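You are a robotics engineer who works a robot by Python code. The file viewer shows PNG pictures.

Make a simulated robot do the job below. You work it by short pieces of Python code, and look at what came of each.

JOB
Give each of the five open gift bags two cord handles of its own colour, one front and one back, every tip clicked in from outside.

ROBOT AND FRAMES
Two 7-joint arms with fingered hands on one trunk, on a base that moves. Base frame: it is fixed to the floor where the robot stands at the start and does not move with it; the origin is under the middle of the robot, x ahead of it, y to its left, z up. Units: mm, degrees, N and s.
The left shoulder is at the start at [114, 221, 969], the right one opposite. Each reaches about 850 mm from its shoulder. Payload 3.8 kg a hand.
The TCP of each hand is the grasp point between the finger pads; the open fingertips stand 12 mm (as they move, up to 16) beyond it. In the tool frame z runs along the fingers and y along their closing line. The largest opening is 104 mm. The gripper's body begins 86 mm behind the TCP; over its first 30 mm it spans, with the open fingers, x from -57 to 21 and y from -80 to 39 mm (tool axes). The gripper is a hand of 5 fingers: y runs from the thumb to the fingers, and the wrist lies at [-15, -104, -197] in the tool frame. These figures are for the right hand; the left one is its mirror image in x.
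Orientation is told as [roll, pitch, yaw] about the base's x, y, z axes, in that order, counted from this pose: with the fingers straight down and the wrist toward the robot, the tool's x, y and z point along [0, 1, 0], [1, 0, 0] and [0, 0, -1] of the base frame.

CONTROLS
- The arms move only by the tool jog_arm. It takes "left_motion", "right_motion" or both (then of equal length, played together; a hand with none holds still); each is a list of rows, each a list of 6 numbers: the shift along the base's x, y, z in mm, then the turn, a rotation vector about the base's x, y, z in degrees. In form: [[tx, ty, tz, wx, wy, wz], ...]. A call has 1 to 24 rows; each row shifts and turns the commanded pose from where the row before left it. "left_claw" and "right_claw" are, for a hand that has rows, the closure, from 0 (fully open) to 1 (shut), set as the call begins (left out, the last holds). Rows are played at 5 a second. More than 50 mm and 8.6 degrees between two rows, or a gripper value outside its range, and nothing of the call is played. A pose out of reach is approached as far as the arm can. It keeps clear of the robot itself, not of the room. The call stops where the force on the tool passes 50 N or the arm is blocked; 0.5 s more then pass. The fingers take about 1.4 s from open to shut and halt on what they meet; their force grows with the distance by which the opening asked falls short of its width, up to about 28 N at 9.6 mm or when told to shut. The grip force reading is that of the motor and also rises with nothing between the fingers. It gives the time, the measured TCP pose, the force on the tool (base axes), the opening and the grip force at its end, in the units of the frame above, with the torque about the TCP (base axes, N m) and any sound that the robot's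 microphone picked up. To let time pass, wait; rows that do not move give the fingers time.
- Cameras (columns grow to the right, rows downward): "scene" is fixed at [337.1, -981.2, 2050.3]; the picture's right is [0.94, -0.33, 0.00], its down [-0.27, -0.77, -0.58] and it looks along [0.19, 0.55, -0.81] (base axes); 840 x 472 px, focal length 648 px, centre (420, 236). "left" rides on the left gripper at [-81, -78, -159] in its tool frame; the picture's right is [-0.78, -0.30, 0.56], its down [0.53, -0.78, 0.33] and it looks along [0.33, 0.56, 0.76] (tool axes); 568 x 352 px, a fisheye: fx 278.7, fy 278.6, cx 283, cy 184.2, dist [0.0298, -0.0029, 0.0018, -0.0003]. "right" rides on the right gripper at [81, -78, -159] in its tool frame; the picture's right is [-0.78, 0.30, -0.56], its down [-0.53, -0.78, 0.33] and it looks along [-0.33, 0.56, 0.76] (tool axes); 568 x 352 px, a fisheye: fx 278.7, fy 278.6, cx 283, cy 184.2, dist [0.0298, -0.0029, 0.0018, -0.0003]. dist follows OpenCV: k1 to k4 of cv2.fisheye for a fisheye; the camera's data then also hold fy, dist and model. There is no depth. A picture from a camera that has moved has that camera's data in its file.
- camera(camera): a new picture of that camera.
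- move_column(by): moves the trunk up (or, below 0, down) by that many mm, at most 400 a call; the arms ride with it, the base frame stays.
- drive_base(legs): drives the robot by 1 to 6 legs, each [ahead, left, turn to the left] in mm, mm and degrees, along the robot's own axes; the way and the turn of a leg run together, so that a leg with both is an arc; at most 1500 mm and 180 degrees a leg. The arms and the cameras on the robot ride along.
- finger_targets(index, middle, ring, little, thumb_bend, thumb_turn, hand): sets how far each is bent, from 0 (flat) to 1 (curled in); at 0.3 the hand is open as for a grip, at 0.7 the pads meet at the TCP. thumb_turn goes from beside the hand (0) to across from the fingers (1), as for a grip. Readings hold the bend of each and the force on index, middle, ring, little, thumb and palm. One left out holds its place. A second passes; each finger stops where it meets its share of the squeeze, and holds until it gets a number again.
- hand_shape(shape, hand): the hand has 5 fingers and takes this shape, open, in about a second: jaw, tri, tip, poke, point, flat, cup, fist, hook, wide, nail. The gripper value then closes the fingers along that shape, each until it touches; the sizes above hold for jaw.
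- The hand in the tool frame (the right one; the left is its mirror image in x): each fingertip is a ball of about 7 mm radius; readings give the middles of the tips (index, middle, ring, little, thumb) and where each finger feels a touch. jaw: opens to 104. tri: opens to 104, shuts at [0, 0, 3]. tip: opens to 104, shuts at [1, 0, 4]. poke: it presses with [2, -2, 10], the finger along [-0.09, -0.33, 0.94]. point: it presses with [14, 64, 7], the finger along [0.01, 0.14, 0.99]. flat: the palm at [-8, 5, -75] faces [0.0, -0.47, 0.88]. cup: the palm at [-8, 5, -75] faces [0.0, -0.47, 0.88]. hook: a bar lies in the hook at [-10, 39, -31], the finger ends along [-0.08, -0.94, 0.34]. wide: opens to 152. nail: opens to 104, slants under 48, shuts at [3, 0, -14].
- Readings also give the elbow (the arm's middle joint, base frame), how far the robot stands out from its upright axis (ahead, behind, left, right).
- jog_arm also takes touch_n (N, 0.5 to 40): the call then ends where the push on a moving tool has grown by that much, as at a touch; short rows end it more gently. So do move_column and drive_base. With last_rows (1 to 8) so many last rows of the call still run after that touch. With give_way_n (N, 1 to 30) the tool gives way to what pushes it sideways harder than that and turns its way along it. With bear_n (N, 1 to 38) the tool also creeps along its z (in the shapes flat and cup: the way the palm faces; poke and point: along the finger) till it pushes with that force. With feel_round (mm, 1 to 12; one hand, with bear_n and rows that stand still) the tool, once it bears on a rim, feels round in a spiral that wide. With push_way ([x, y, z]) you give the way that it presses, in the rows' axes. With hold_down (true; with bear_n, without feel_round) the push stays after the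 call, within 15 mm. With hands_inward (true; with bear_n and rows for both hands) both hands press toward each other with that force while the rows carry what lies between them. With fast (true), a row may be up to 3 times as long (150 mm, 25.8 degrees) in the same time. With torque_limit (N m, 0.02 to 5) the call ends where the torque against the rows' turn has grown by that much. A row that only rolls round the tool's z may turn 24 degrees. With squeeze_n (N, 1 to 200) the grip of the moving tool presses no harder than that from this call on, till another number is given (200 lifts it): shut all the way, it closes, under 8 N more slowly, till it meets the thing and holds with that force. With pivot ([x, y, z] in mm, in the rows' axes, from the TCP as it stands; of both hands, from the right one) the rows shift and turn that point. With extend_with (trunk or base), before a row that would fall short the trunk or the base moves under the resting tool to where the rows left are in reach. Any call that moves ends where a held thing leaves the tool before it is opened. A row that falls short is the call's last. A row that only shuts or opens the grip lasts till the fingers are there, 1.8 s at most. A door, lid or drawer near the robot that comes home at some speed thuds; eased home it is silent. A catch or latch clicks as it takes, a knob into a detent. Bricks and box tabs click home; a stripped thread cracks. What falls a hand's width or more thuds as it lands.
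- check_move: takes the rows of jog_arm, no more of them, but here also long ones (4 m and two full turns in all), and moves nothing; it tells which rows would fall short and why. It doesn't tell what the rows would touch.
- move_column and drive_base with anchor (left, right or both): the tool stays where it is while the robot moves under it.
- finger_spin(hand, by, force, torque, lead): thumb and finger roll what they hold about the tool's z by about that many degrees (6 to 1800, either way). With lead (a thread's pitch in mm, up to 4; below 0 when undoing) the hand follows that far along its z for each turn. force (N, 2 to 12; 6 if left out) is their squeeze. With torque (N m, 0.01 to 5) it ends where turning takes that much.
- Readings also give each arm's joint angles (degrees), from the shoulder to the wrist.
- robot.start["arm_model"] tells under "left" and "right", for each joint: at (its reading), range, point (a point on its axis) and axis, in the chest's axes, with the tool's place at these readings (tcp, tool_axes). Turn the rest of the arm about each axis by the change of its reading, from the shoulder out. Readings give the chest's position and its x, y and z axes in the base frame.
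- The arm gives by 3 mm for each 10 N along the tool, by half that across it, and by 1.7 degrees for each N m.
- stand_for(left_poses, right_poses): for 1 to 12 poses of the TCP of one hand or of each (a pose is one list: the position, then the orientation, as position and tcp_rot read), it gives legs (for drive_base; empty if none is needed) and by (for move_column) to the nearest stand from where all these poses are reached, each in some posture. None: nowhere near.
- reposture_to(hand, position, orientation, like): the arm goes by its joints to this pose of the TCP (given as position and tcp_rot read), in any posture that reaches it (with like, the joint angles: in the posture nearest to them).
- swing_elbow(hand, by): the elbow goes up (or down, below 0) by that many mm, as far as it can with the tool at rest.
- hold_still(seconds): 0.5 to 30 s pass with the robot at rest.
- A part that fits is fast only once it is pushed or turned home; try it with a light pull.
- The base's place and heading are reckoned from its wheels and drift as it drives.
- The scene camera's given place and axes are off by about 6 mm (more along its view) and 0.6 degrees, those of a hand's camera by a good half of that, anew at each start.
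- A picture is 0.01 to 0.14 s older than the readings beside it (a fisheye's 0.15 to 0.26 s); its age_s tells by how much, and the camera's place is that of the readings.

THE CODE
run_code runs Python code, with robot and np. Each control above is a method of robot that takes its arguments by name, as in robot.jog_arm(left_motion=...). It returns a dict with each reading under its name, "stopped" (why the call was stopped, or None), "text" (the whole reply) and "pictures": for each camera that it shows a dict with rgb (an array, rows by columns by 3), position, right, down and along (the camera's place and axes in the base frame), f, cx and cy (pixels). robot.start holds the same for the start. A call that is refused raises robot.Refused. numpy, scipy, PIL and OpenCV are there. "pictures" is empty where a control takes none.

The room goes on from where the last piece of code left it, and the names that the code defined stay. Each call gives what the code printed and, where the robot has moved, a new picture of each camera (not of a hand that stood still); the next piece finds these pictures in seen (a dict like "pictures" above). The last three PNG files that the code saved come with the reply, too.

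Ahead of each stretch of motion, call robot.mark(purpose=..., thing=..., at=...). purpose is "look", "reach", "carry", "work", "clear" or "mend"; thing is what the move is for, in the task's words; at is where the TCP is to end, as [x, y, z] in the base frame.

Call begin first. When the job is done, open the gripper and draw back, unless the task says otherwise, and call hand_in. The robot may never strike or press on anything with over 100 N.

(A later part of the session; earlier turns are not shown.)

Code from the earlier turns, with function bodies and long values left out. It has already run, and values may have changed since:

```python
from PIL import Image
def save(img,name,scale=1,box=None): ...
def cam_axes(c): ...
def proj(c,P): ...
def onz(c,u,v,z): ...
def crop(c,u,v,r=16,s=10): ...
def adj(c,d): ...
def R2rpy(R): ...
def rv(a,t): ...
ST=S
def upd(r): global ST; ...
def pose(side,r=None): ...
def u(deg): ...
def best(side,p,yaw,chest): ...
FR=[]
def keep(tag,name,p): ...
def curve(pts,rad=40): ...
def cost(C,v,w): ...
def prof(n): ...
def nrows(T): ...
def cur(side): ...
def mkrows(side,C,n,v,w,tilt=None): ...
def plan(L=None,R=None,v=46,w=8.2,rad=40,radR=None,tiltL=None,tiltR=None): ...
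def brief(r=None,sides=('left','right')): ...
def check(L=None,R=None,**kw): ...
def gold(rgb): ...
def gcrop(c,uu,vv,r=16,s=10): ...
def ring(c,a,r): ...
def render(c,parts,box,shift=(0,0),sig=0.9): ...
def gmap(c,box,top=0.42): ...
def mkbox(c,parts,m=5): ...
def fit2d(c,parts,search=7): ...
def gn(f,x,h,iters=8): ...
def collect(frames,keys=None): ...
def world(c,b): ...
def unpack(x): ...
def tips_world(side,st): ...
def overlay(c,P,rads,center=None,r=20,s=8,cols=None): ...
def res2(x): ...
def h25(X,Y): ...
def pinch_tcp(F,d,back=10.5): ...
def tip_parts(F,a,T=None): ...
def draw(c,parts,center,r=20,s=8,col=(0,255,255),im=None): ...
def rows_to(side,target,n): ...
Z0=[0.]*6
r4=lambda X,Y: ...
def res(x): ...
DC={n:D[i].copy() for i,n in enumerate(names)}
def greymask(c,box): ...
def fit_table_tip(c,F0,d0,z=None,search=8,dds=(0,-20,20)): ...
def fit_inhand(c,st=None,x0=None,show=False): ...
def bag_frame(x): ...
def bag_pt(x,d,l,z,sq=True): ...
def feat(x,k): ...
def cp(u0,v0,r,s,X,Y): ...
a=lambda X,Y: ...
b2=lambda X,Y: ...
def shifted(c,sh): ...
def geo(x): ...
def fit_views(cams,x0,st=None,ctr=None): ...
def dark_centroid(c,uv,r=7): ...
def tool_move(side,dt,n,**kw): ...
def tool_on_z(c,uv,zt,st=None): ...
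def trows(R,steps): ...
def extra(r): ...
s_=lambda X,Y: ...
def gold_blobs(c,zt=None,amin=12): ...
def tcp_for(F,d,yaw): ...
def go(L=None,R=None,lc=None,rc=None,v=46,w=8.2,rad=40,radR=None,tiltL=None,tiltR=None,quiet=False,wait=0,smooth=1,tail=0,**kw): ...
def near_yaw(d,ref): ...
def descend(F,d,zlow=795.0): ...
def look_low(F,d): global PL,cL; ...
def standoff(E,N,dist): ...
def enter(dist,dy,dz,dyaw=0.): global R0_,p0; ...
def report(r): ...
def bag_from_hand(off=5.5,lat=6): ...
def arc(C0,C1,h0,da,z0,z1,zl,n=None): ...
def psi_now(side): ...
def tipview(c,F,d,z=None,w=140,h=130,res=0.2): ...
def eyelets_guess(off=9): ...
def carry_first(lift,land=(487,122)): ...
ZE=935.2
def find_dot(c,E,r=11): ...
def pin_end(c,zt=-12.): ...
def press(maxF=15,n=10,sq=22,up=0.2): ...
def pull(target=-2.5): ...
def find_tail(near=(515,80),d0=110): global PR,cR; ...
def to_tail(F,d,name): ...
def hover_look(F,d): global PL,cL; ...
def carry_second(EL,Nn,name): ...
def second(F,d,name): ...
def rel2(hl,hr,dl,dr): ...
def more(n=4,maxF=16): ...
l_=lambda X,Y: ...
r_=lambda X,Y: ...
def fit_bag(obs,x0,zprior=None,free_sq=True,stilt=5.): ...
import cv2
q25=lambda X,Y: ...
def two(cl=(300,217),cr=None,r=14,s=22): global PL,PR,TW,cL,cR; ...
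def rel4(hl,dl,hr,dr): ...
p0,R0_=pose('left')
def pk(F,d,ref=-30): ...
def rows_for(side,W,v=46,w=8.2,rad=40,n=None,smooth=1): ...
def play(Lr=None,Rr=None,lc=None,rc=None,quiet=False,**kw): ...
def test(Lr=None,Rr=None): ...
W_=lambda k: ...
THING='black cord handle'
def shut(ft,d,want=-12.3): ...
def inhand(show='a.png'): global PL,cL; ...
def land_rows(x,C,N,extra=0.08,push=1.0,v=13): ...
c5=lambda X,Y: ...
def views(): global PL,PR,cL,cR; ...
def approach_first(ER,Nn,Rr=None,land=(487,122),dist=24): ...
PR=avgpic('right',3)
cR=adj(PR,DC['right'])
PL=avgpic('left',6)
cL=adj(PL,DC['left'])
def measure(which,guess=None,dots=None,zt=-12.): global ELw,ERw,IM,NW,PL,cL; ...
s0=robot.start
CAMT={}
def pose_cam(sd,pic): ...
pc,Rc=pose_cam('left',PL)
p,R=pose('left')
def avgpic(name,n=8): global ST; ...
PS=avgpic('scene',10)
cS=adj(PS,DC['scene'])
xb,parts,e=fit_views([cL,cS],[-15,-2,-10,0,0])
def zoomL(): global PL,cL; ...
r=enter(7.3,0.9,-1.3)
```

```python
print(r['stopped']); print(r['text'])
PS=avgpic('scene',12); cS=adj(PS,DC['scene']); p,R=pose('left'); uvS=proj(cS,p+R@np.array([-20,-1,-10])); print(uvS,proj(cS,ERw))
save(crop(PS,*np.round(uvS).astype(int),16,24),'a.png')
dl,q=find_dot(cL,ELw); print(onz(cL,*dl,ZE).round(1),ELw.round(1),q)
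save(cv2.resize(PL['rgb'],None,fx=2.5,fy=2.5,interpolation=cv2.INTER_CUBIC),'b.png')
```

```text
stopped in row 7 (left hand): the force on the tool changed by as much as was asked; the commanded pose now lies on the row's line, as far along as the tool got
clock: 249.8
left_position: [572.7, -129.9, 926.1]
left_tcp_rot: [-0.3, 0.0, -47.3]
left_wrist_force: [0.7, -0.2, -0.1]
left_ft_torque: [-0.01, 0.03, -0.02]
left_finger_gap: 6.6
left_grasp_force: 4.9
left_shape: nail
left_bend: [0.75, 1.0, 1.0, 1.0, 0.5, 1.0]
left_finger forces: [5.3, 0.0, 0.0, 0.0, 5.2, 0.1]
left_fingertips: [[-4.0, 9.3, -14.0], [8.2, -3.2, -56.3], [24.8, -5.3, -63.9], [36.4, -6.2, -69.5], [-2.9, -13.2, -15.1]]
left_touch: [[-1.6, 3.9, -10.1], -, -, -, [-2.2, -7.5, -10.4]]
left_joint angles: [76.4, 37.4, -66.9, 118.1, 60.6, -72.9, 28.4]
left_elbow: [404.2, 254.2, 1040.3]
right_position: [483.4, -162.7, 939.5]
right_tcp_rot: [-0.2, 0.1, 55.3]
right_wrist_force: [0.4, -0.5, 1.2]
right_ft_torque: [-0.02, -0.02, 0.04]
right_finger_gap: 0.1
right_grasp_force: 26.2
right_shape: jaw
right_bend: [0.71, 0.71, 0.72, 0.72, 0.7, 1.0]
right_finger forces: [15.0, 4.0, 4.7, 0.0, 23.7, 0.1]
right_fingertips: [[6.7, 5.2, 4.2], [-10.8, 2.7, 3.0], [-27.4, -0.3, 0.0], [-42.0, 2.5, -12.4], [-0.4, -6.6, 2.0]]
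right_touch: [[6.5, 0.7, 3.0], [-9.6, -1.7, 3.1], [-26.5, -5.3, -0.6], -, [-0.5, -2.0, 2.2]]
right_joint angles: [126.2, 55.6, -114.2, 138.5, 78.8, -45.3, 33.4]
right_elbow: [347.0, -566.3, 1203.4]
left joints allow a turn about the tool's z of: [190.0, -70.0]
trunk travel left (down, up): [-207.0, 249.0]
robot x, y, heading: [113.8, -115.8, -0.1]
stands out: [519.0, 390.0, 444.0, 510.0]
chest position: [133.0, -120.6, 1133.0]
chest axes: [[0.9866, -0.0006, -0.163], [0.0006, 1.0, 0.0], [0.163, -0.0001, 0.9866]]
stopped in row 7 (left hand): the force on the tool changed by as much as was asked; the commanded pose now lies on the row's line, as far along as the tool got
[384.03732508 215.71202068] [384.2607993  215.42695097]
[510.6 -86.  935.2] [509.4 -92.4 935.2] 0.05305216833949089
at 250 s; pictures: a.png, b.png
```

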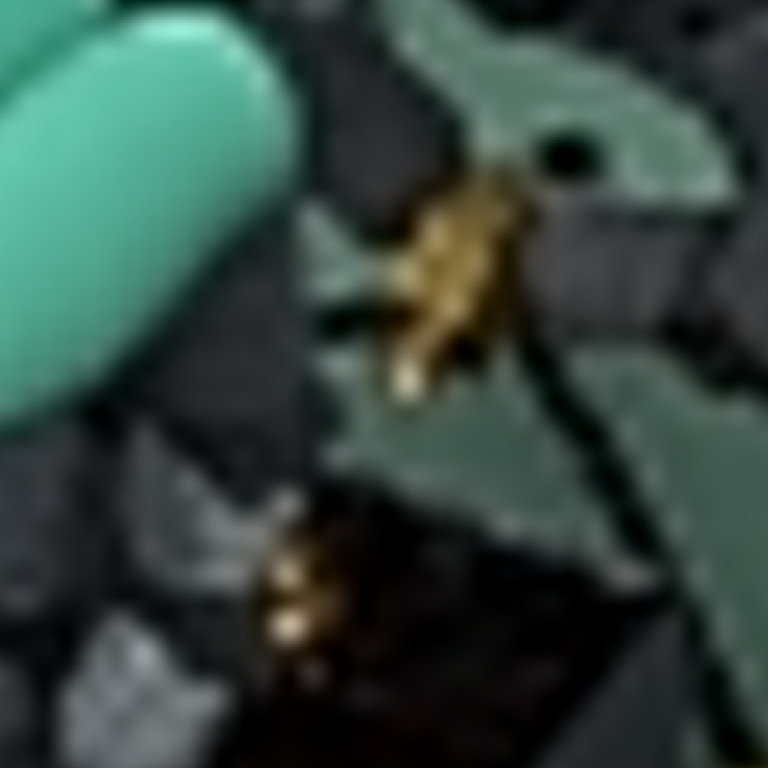

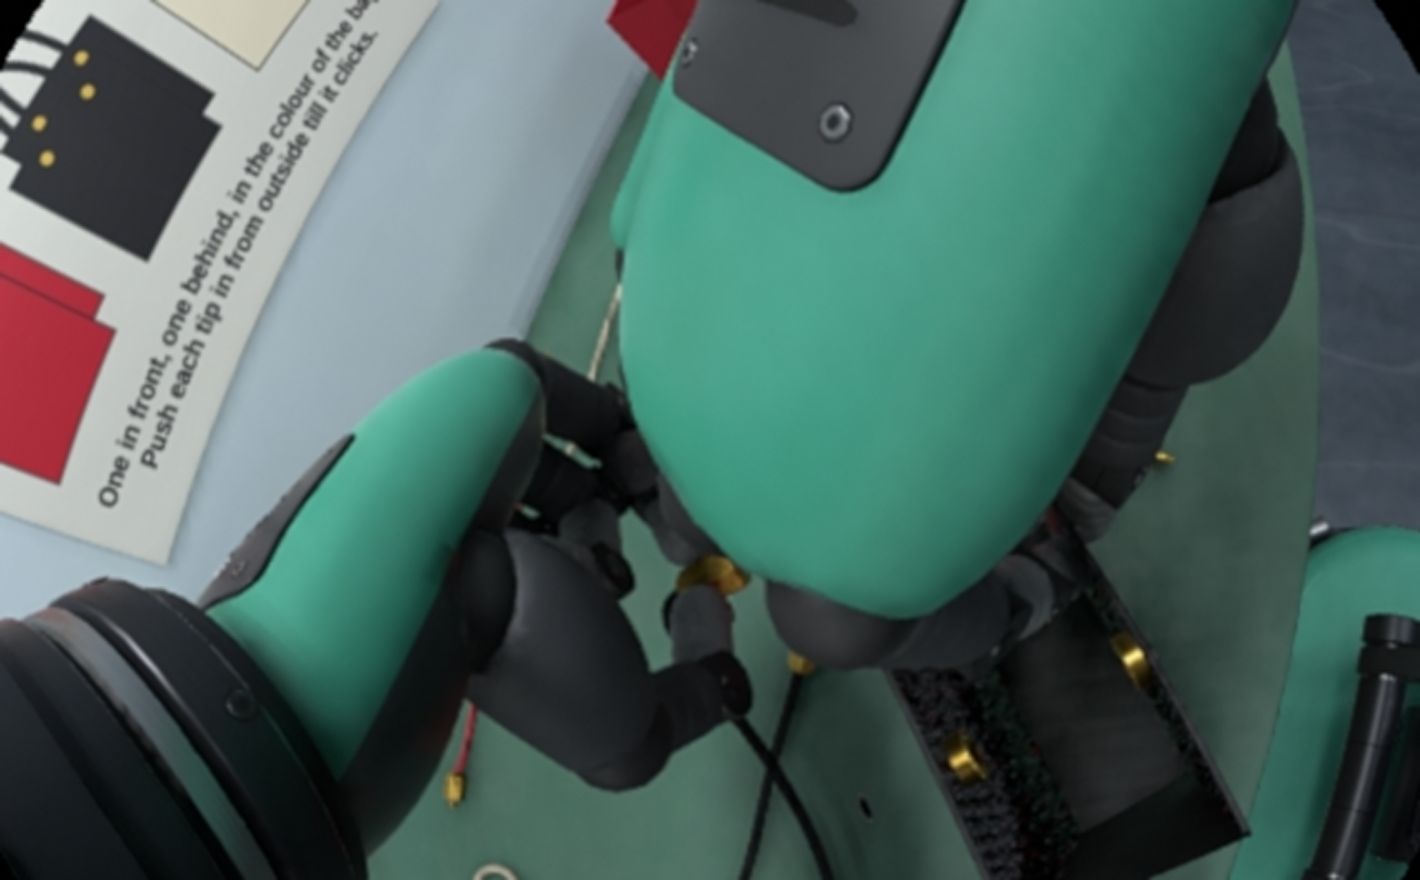

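```python
print(onz(cL,346,322,ZE).round(1))
r=upd(robot.jog_arm(right_motion=[Z0]*2,bear_n=9,hold_down=True)); print(r['right_position'],r['right_wrist_force'])
p,R=pose('left'); t0=r['clock']
r=upd(robot.jog_arm(left_motion=[Z0]*3,left_claw=1,squeeze_n=22,bear_n=14,feel_round=3,push_way=[float(a) for a in -R[:,0]])); report(r); print(r['clock']-t0,r['stopped'],extra(r)); zoomL()
PS=avgpic('scene',12); cS=adj(PS,DC['scene']); save(crop(PS,384,216,16,24),'b.png')
```

```text
[509.3 -92.6 935.2]
[483.6, -162.2, 939.1] [-0.9, -1.4, 8.3]
moved [-22.8   5.7  -2.7] F [ 6.8  1.  -0.7] gap 4.2 ff 21.3 20.6 tips [-4.1, 8.4, -12.9] [-1.2, -12.0, -14.9] H [481.1, -164.2, 938.5] [-7.5, -3.3, 7.5] heard snap | stopped in row 3 (left
7.399999999999977 stopped in row 3 (left hand): it sank and bears again, or is held from two sides; the commanded pose is now the measured one ['the left tool went since the first touch: [-5.0, -11.1, -1.1]', 'heard: snap', 'stopped in row 3 (left hand): it sank and bears again, or is held from two sides; the commanded pose is now the measured one']
true moved [-22.5   5.4  -1.6]
at 258 s; pictures: scene, left, a.png, b.png
```

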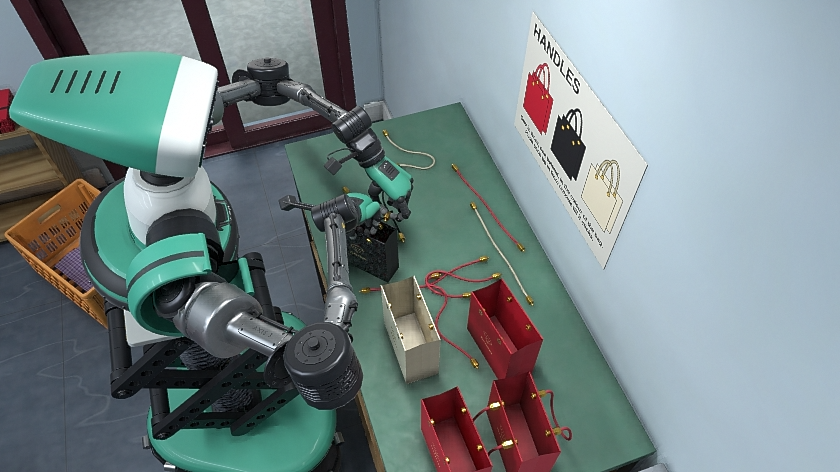

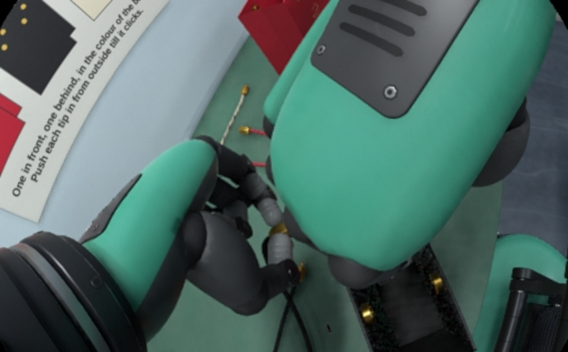

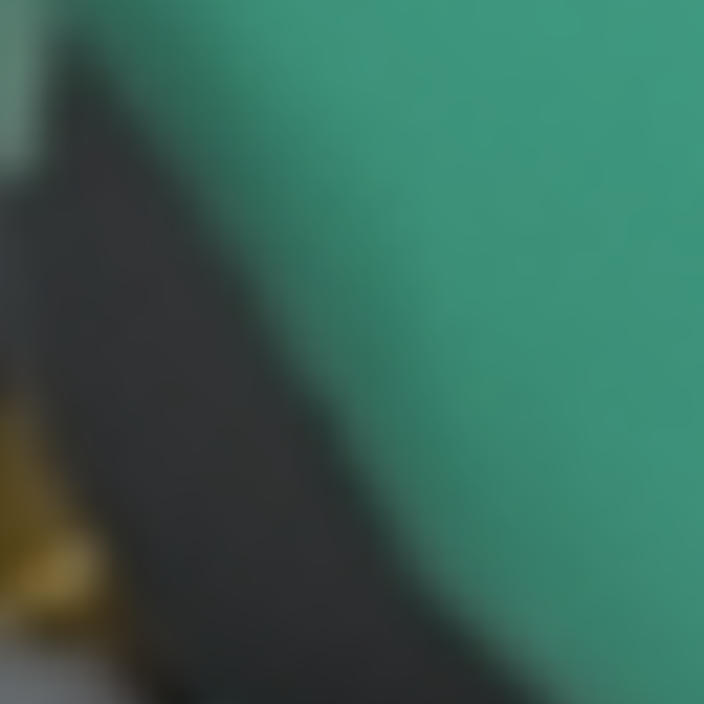

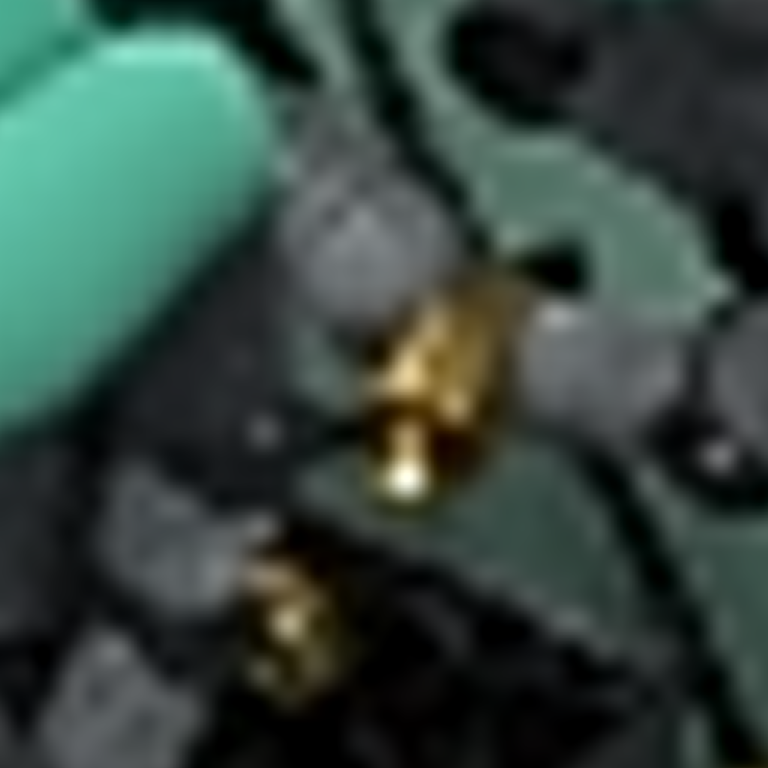

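```python
f=pull(); Ft,dt=find_tail(near=(520,80)); save(tipview(cR,Ft,dt,res=0.35),'a.png')
PL=avgpic('left',3); cL=adj(PL,DC['left']); dl,q=find_dot(cL,ELw); print(dl,onz(cL,*dl,ZE).round(1),q)
save(cv2.resize(PR['rgb'],None,fx=2.5,fy=2.5,interpolation=cv2.INTER_CUBIC),'b.png')
```

```text
moved [-17.3   5.1  -2. ] F [-1.2 -0.8  2.4] gap 4.2 ff 20.4 22.2 tips [-4.1, 8.4, -12.9] [-3.7, -11.9, -14.3] H [483.7, -162.6, 937.9] [-0.3, 1.1, 7.8] heard None | 
tail [512.7  72.1 806. ] 106.2 0.98
[334.21276641 331.00000052] [513.  -93.1 935.2] 0.028362305834889412
at 259 s; pictures: scene, left, a.png, b.png
```

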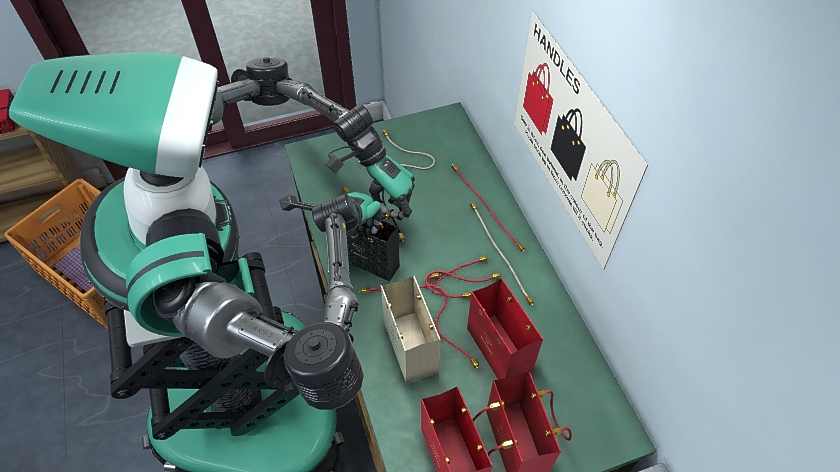

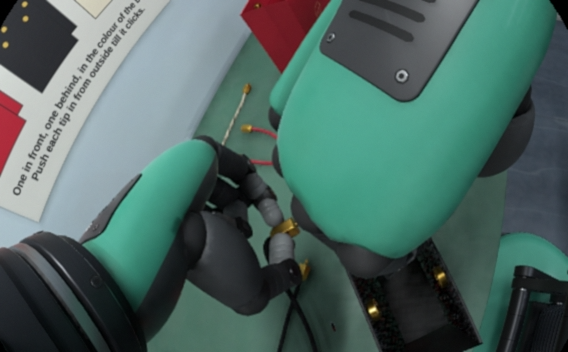

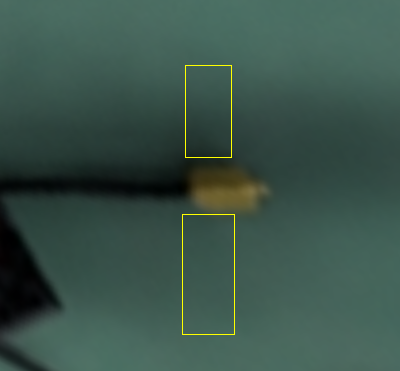

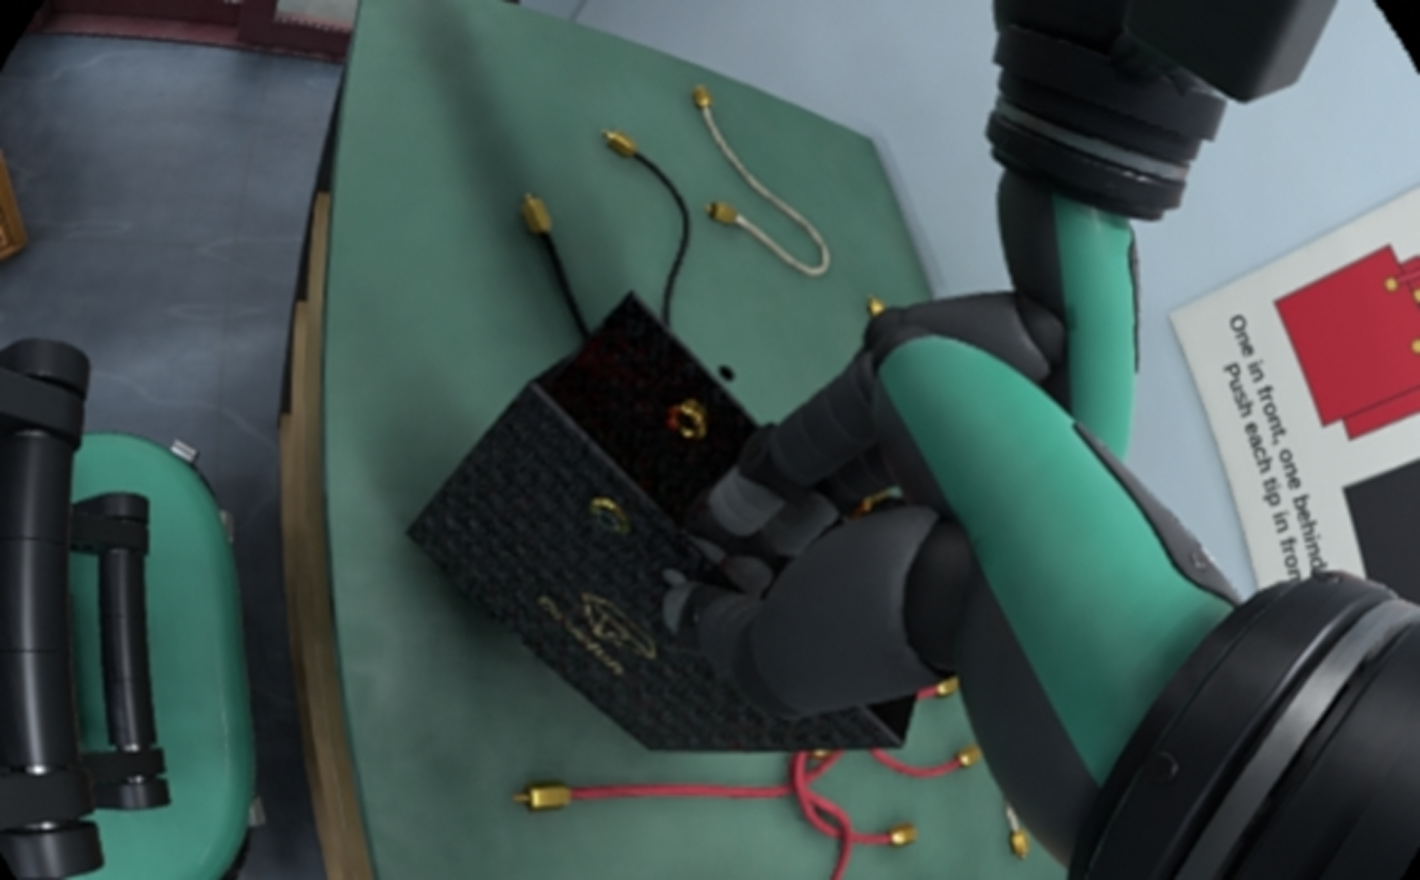

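```python
ELw=onz(cL,334,327,ZE); NW=42.5; print(ELw)
Ft,dt=to_tail(Ft,dt,THING)
```

```text
[513.95556009 -95.27732661 935.2       ]
t 264.4 stopped: None | sound: []
  left [518.7, 56.7, 827.7] [-0.1, 0.2, -163.9] F [0.4, 0.4, 0.4] gap 21.9 grip 0.1 ff [0.0, 0.0, 0.0, 0.1, 0.0, 0.0] q [72, 45, -71, 95, 105, -106, -112] elb [379, 290, 1034]
hover [513.3  69.2 806. ] 113.4 0.98
at 264 s; pictures: scene, left, a.png
```

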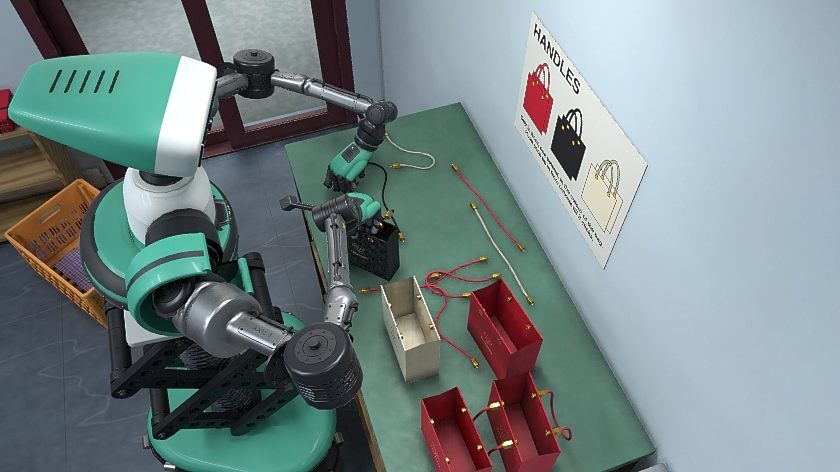

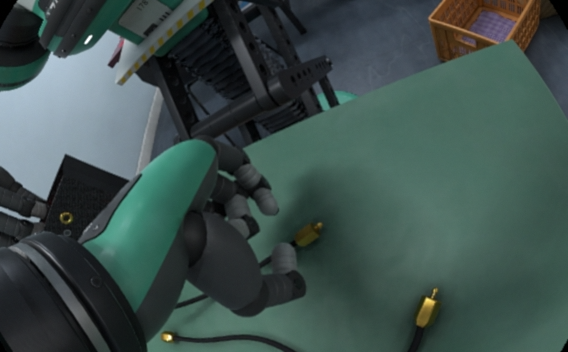

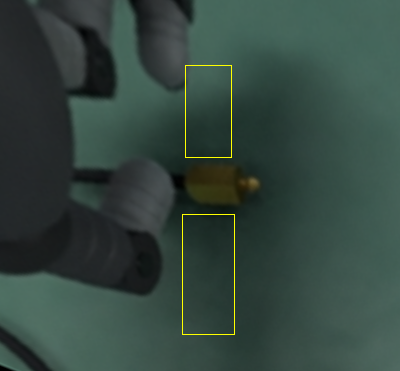

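```python
def zpin():
    T=ST.get('left_touch') or [None]*5
    return float(np.clip((T[0][2]+T[4][2])/2+0.3,-14,-8.5)) if T[0] and T[4] else -11.
def carry_second(EL,Nn,name,dist=13):
    so=standoff(EL,Nn,dist); c0=cur('left'); b=np.array(so[:3])+22*u(Nn)+4*u(Nn+90); m=(c0[:3]+b)/2+22*u(Nn)
    robot.mark(purpose='carry',thing=name,at=[float(x) for x in so[:3]])
    r=upd(robot.jog_arm(left_motion=[[0,0,8,0,0,0]]*2)); ff=r['left_finger forces']
    if min(ff[0],ff[4])<2 or r['left_finger_gap']<5.5: print('grip lost',r['left_finger_gap'],ff); return False
    r=go([[c0[0],c0[1],830,c0[3]],[m[0],m[1],900,(c0[3]+so[3])/2],[b[0],b[1],so[2],so[3]-5],so],v=34,rad=[20,50,15]); print(r.get('left_touch')); return not r['stopped']
def pick(F,d):
    F,d,ft=descend(F,d)
    if not(-16.5<ft[0]<-8.5 and abs(ft[1]+1)<4.5): print('off'); return False
    return shut(ft,d)
def second(F,d,name):
    if not pick(F,d): return None
    if not carry_second(ELw,NW,name): return None
    off=measure('L',(ERw,ELw,NW),zt=zpin()); Image.open('a.png').save('b.png'); two(cl=(308,214),r=20,s=16); return off
PIN=np.array([-20.8,-2.0,-11.])
off=second(Ft,dt,THING)
```

```text
t 266.6 stopped: None | sound: []
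  left [514.5, 55.2, 793.2] [0.2, -0.1, -156.4] F [-0.1, 0.8, 2.2] gap 22.7 grip 0.1 ff [1.3, 0.0, 0.0, 0.1, 0.7, 0.0] q [68, 47, -71, 94, 103, -100, -110] elb [365, 293, 1021]
[-0.15, -0.1, 1.79]
tip [514.2  69.7 806.1] 113.1 q 0.99 face in tool [-12.2  -2.3 -13.4] dyaw -0.5
shut: gap 9.9 ff 5.9 3.7 [[-4.7, 8.8, -10.9], None, None, None, [-3.3, -8.5, -12.9]]
t 272.9 stopped: None | sound: []
  left [541.7, -73.7, 926.4] [-0.3, 0.0, -47.3] F [0.5, 0.5, -1.0] gap 6.8 grip 5.5 ff [4.2, 0.0, 0.0, 0.0, 4.6, 0.0] q [76, 52, -67, 129, 65, -69, 28] elb [363, 312, 1056]
[[-3.2, 4.7, -13.3], None, None, None, [-2.6, -8.3, -10.8]]
dot q 0.25 [514.1 -94.1 935.2] guess [514.  -95.3 935.2]
pin end [-19.6  -2.4 -11.8] hole [-33.9  -4.4  -9.2] offset [-14.3  -2.    2.6]
at 273 s; pictures: scene, left, b.png, a.png
```

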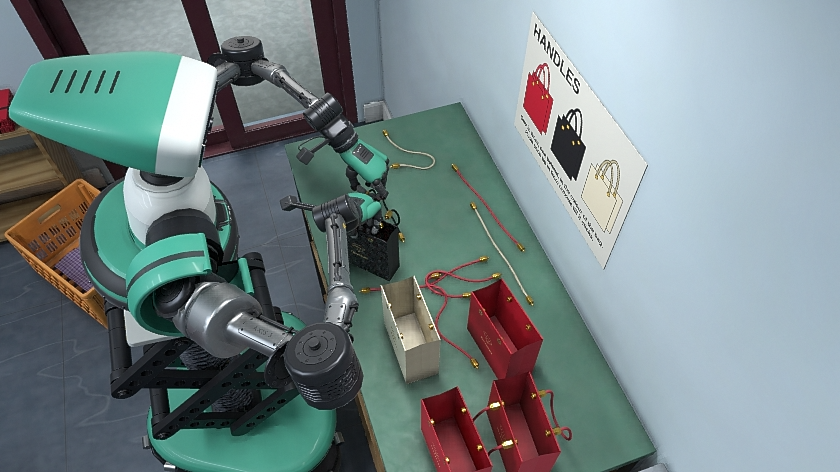

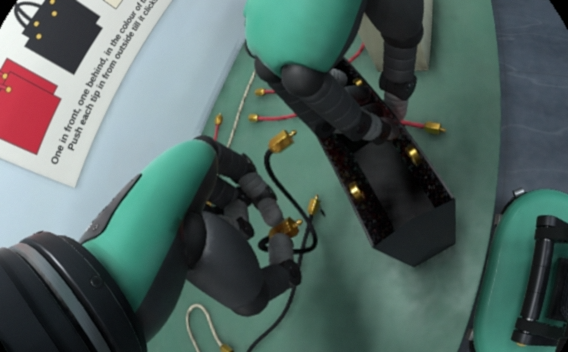

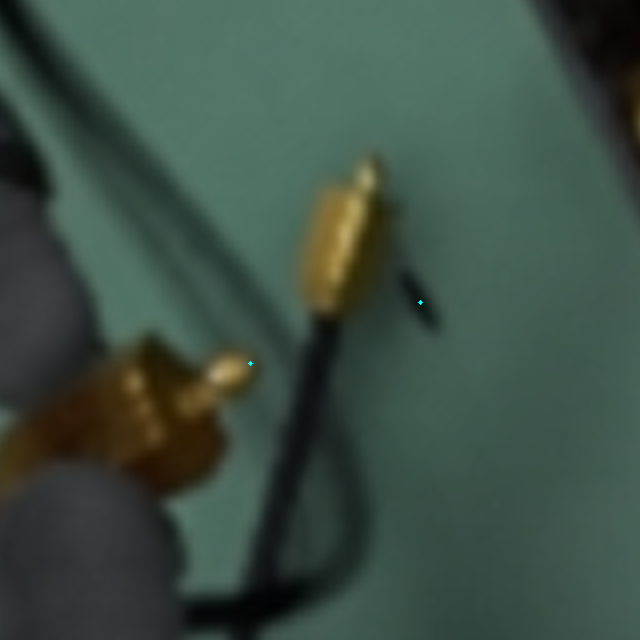

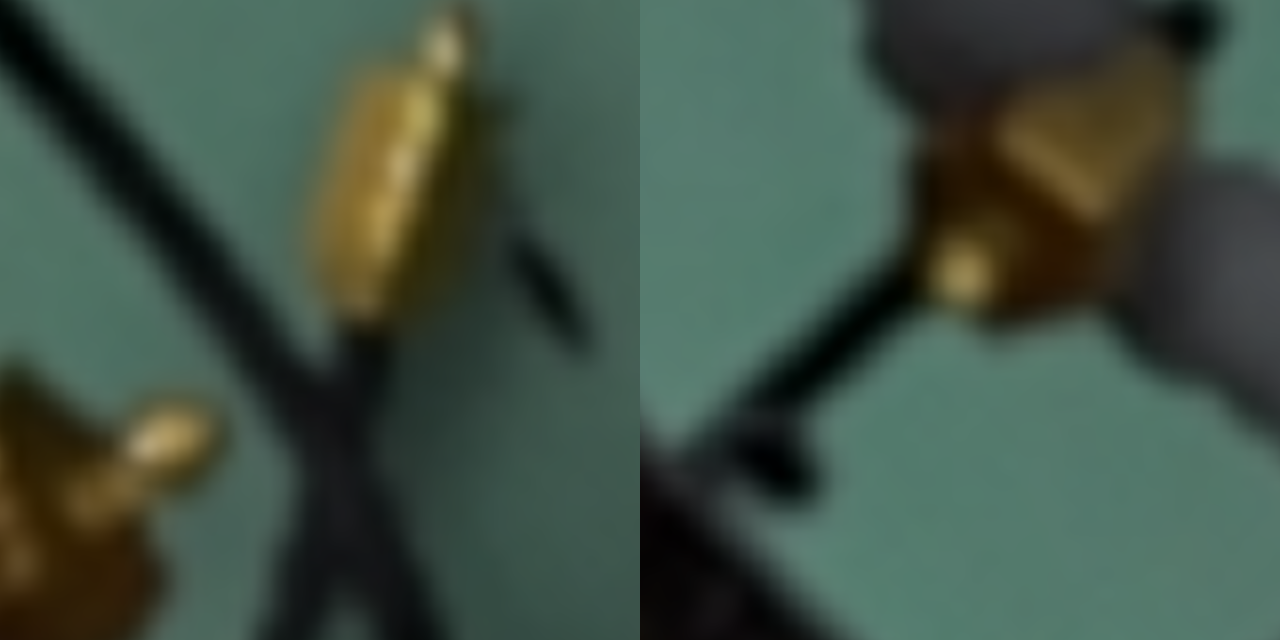

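```python
o=rel4((178,438),(550,296),(962,272),(775,462))
robot.mark(purpose='work',thing=THING,at=[float(a) for a in pose('left')[0]+pose('left')[1]@(o+[-6,0,0])])
r=enter(-o[0],o[1],o[2]); two()
```

```text
two-view offset [-12.8  -0.4   5.6] [[0.8, 0.7], [0.8, 0.1]] [[0.8, 0.6], [0.7, 0.1]]
moved [-14.7  -0.5   6.2] F [ 1.4  0.2 -0. ] gap 6.8 ff 4.2 5.1 tips [-3.5, 8.9, -14.8] [-3.2, -13.6, -15.1] H [484.0, -162.9, 937.4] [-0.3, -1.9, 8.4] heard None | stopped in row 8 (left
at 275 s; pictures: scene, left, a.png
```

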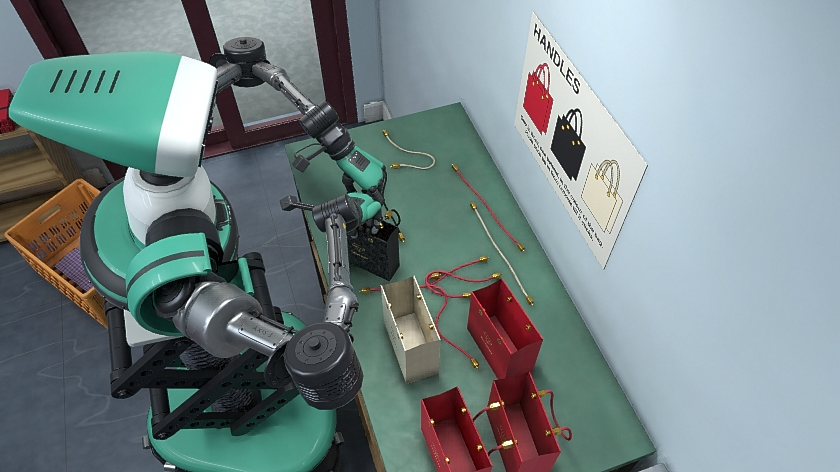

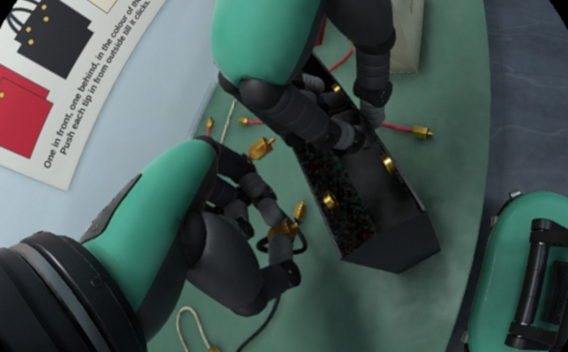

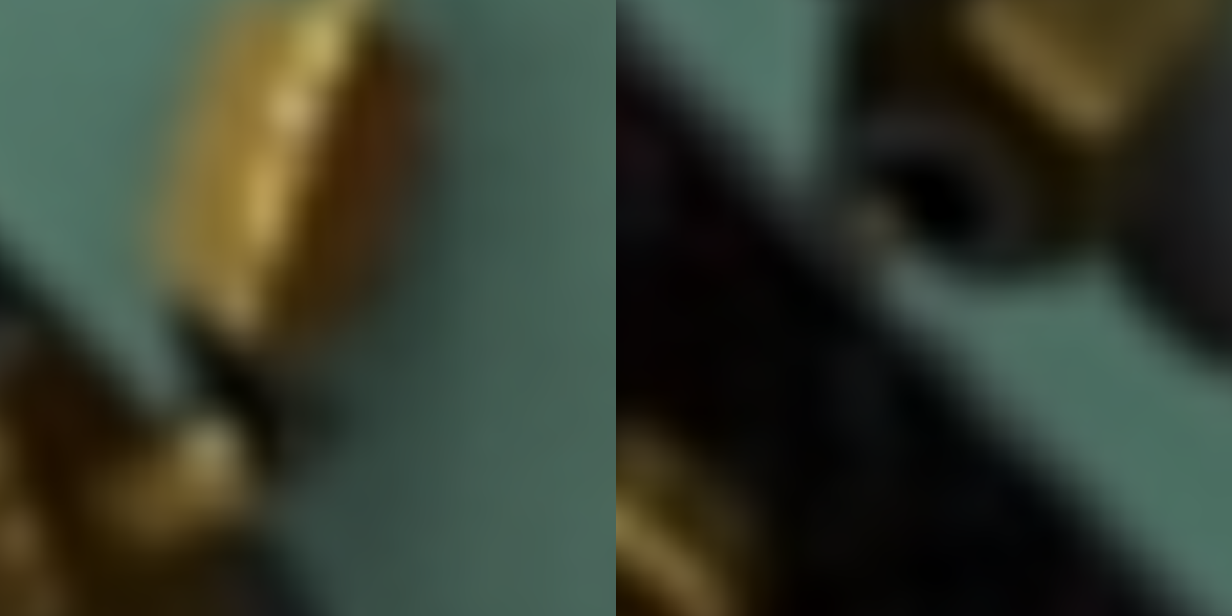

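```python
o=rel4((200,480),(228,385),(878,228),(925,205))
print(ST['left_touch'],ST['left_fingertips'])
save(np.hstack([crop(PL,290,226,24,13),crop(PR,TW[1][0]+3,TW[1][1]-8,24,13)]),'a.png')
```

```text
two-view offset [-2.6 -0.8 -6.7] [[2.7, 1.7], [2.4, 0.1]] [[2.1, 1.3], [1.9, 0.1]]
[[-3.7, 4.0, -11.5], None, None, None, [-2.0, -7.5, -9.8]] [[-3.5, 8.9, -14.8], [8.4, -2.8, -57.6], [25.0, -5.8, -63.9], [36.7, -5.9, -69.6], [-3.2, -13.6, -15.1]]
at 275 s; pictures: a.png
```

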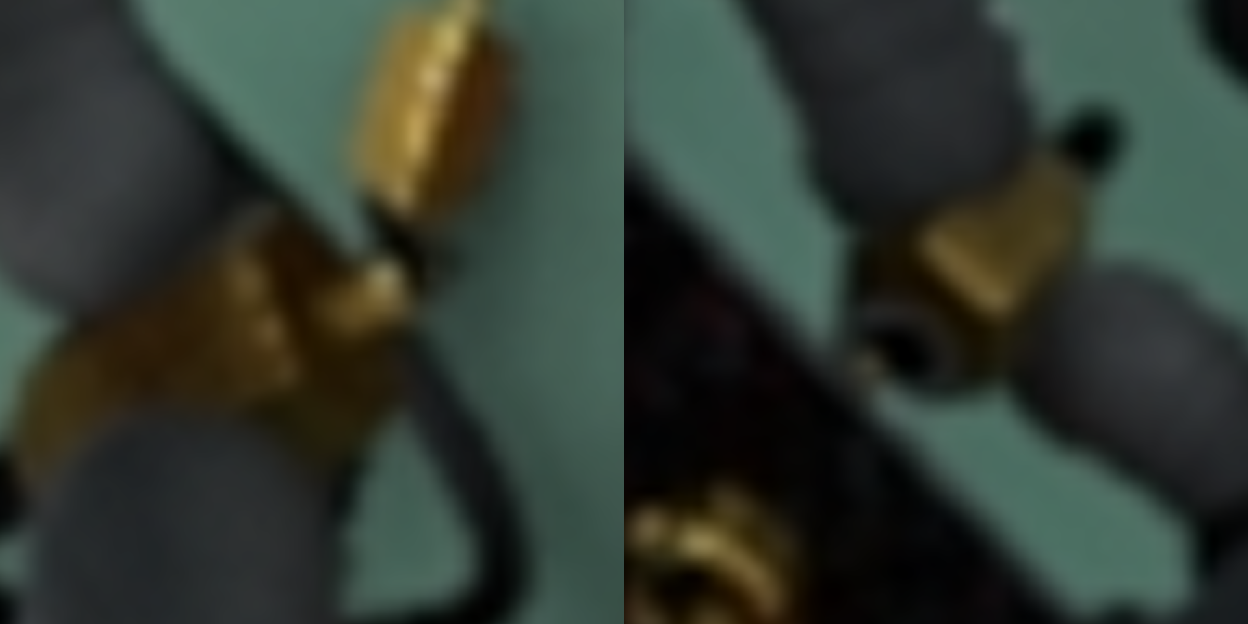

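```python
robot.mark(purpose='mend',thing=THING,at=[float(a) for a in pose('left')[0]+[2,2,5]])
p,R=pose('left'); r=upd(robot.jog_arm(left_motion=trows(R,[[2.5,0,-1],[0.5,0,-4]]))); report(r); two()
PS=avgpic('scene',8); cS=adj(PS,DC['scene'])
for cams in([cL],[cL,cR]):
    xb,parts,e=fit_views(cams,[-13,-2,-9,0,-20]); print(np.round(xb,1),round(e,2))
save(np.hstack([draw(cL,parts,np.array([290,226]),24,13),draw(cR,parts,np.array(TW[1])+[3,-8],24,13)]),'b.png')
```

```text
moved [-11.7  -1.8   1.3] F [ 0.4  0.1 -0.3] gap 6.8 ff 4.2 5.0 tips [-3.5, 8.9, -14.8] [-3.2, -13.6, -15.1] H [484.6, -164.4, 937.7] [0.7, -0.5, 8.0] heard None | 
[ -8.3   2.3  -2.4   6.3 -17.9] 48.12
[-9.4 -0.8 -7.4  2.7  6.7] 84.19
at 276 s; pictures: scene, left, a.png, b.png
```

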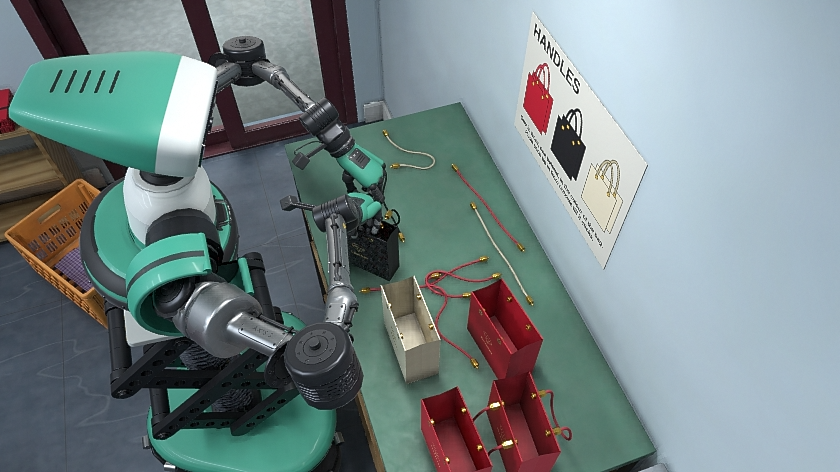

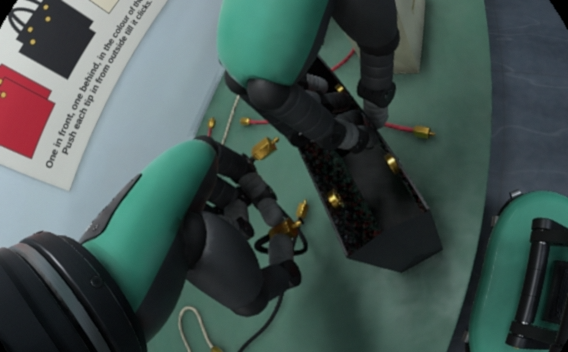

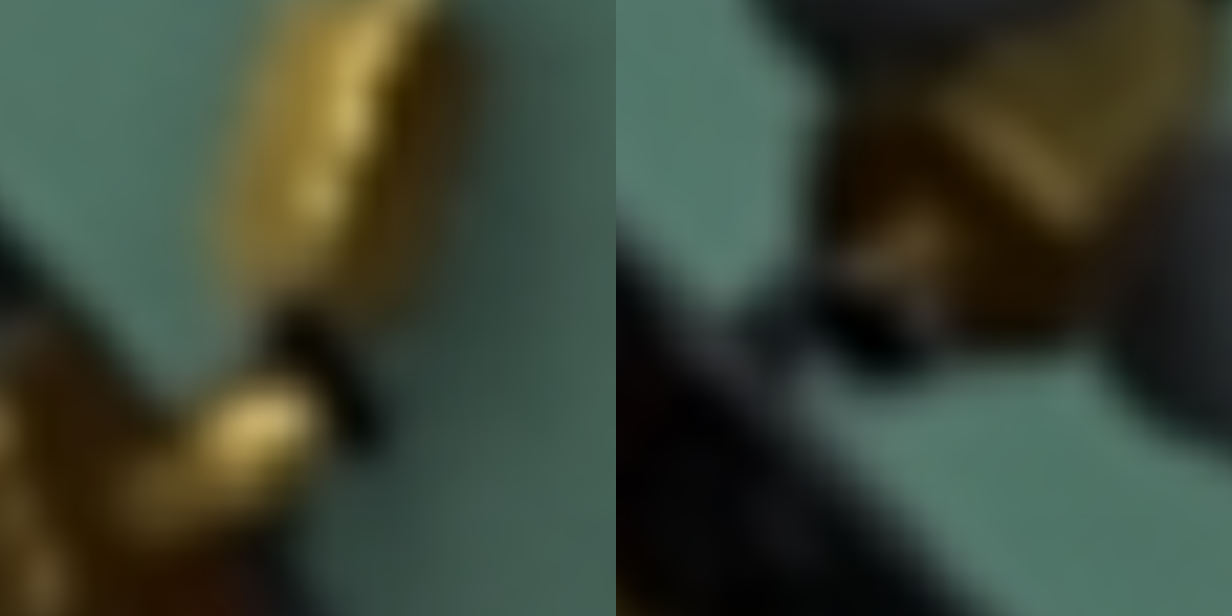

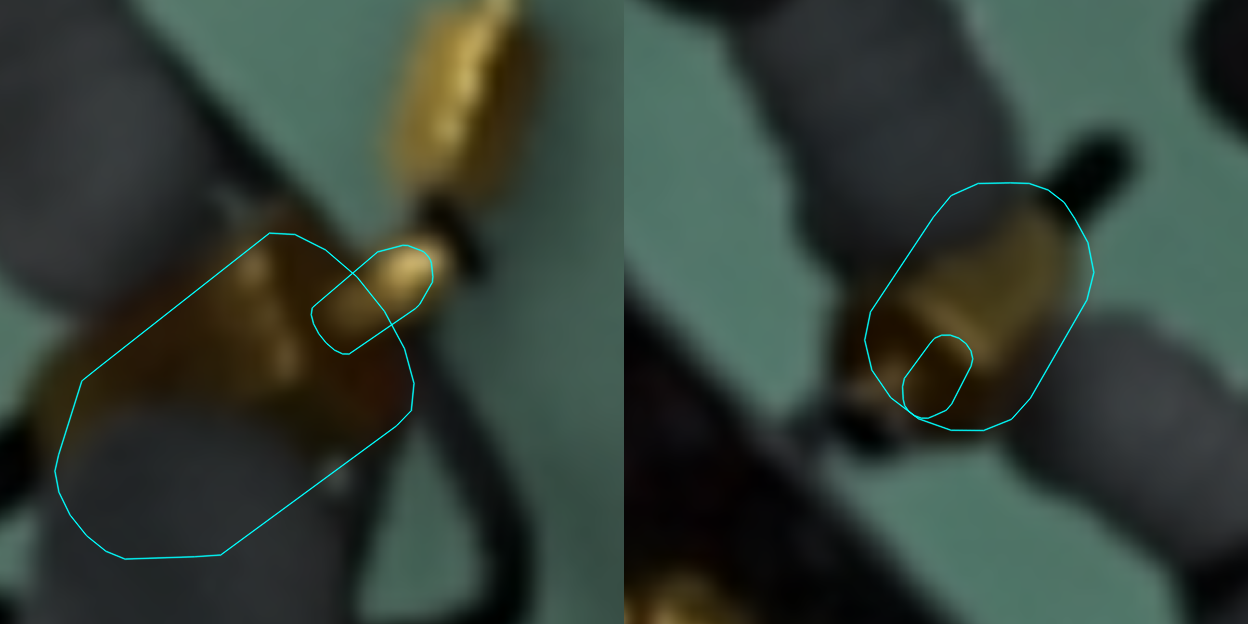

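```python
robot.mark(purpose='work',thing=THING,at=[float(a) for a in pose('left')[0]+pose('left')[1]@np.array([-8,0,0])])
p0,R0_=pose('left'); r=upd(robot.jog_arm(left_motion=trows(R0_,[[-1,0.4,0]]+[[-1.2,0,0]]*5),touch_n=2.5)); report(r); two()
```

```text
moved [-4.7  0.9 -1. ] F [-0.2 -0.7  0.1] gap 6.2 ff 3.7 4.8 tips [-3.5, 8.9, -14.8] [-3.2, -13.6, -15.1] H [484.6, -164.4, 937.6] [0.3, -1.2, 8.3] heard None | stopped in row 6 (left
at 278 s; pictures: scene, left, a.png
```

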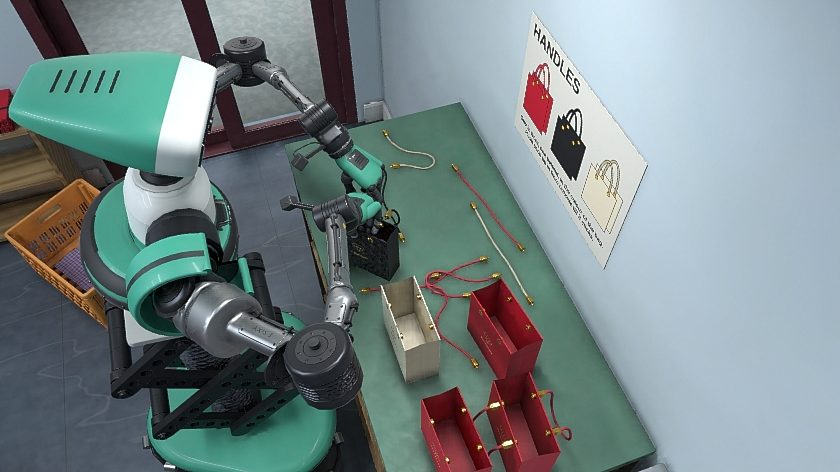

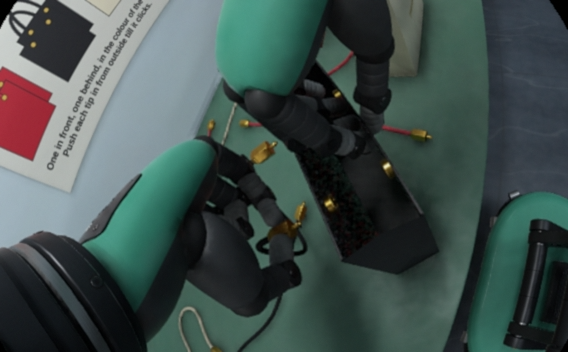

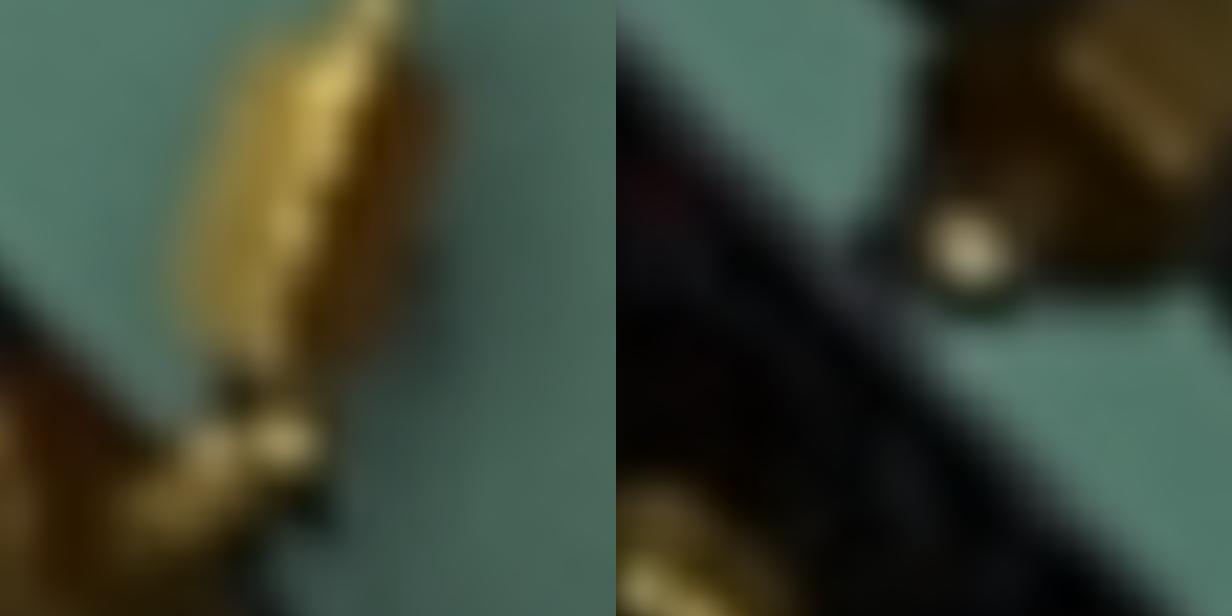

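```python
def pull(target=-3.):
    p,R=pose('left'); f=np.array(ST.get('left_mean force',ST['left_wrist_force']))@R
    dist=(f[0]-target)/1.05; n=max(3,int(np.ceil(dist/2.5)))
    r=upd(robot.jog_arm(left_motion=trows(R,[[dist/n,f[1]/2/n,f[2]/2/n]]*n+[[0,0,0]]*2))); report(r)
    return float((np.array(r.get('left_mean force',r['left_wrist_force']))@R)[0])
r=press(15,9)
if r.get('heard'): print(pull())
two()
```

```text
moved [-13.9   1.2   0.2] F [ 9.1 -3.1 -0.8] gap 4.1 ff 20.1 22.3 tips [-4.4, 8.0, -13.8] [-2.3, -12.9, -14.2] H [482.6, -164.2, 936.8] [-5.2, -6.6, 9.3] heard snap | 
moved [-7.9 -1.4 -1.1] F [-4.2  0.4  2.5] gap 3.7 ff 19.9 20.7 tips [-4.4, 8.0, -13.8] [-3.5, -12.5, -14.2] H [484.7, -162.6, 937.7] [3.1, 2.1, 8.6] heard None | 
-4.195584216240302
at 282 s; pictures: scene, left, a.png
```

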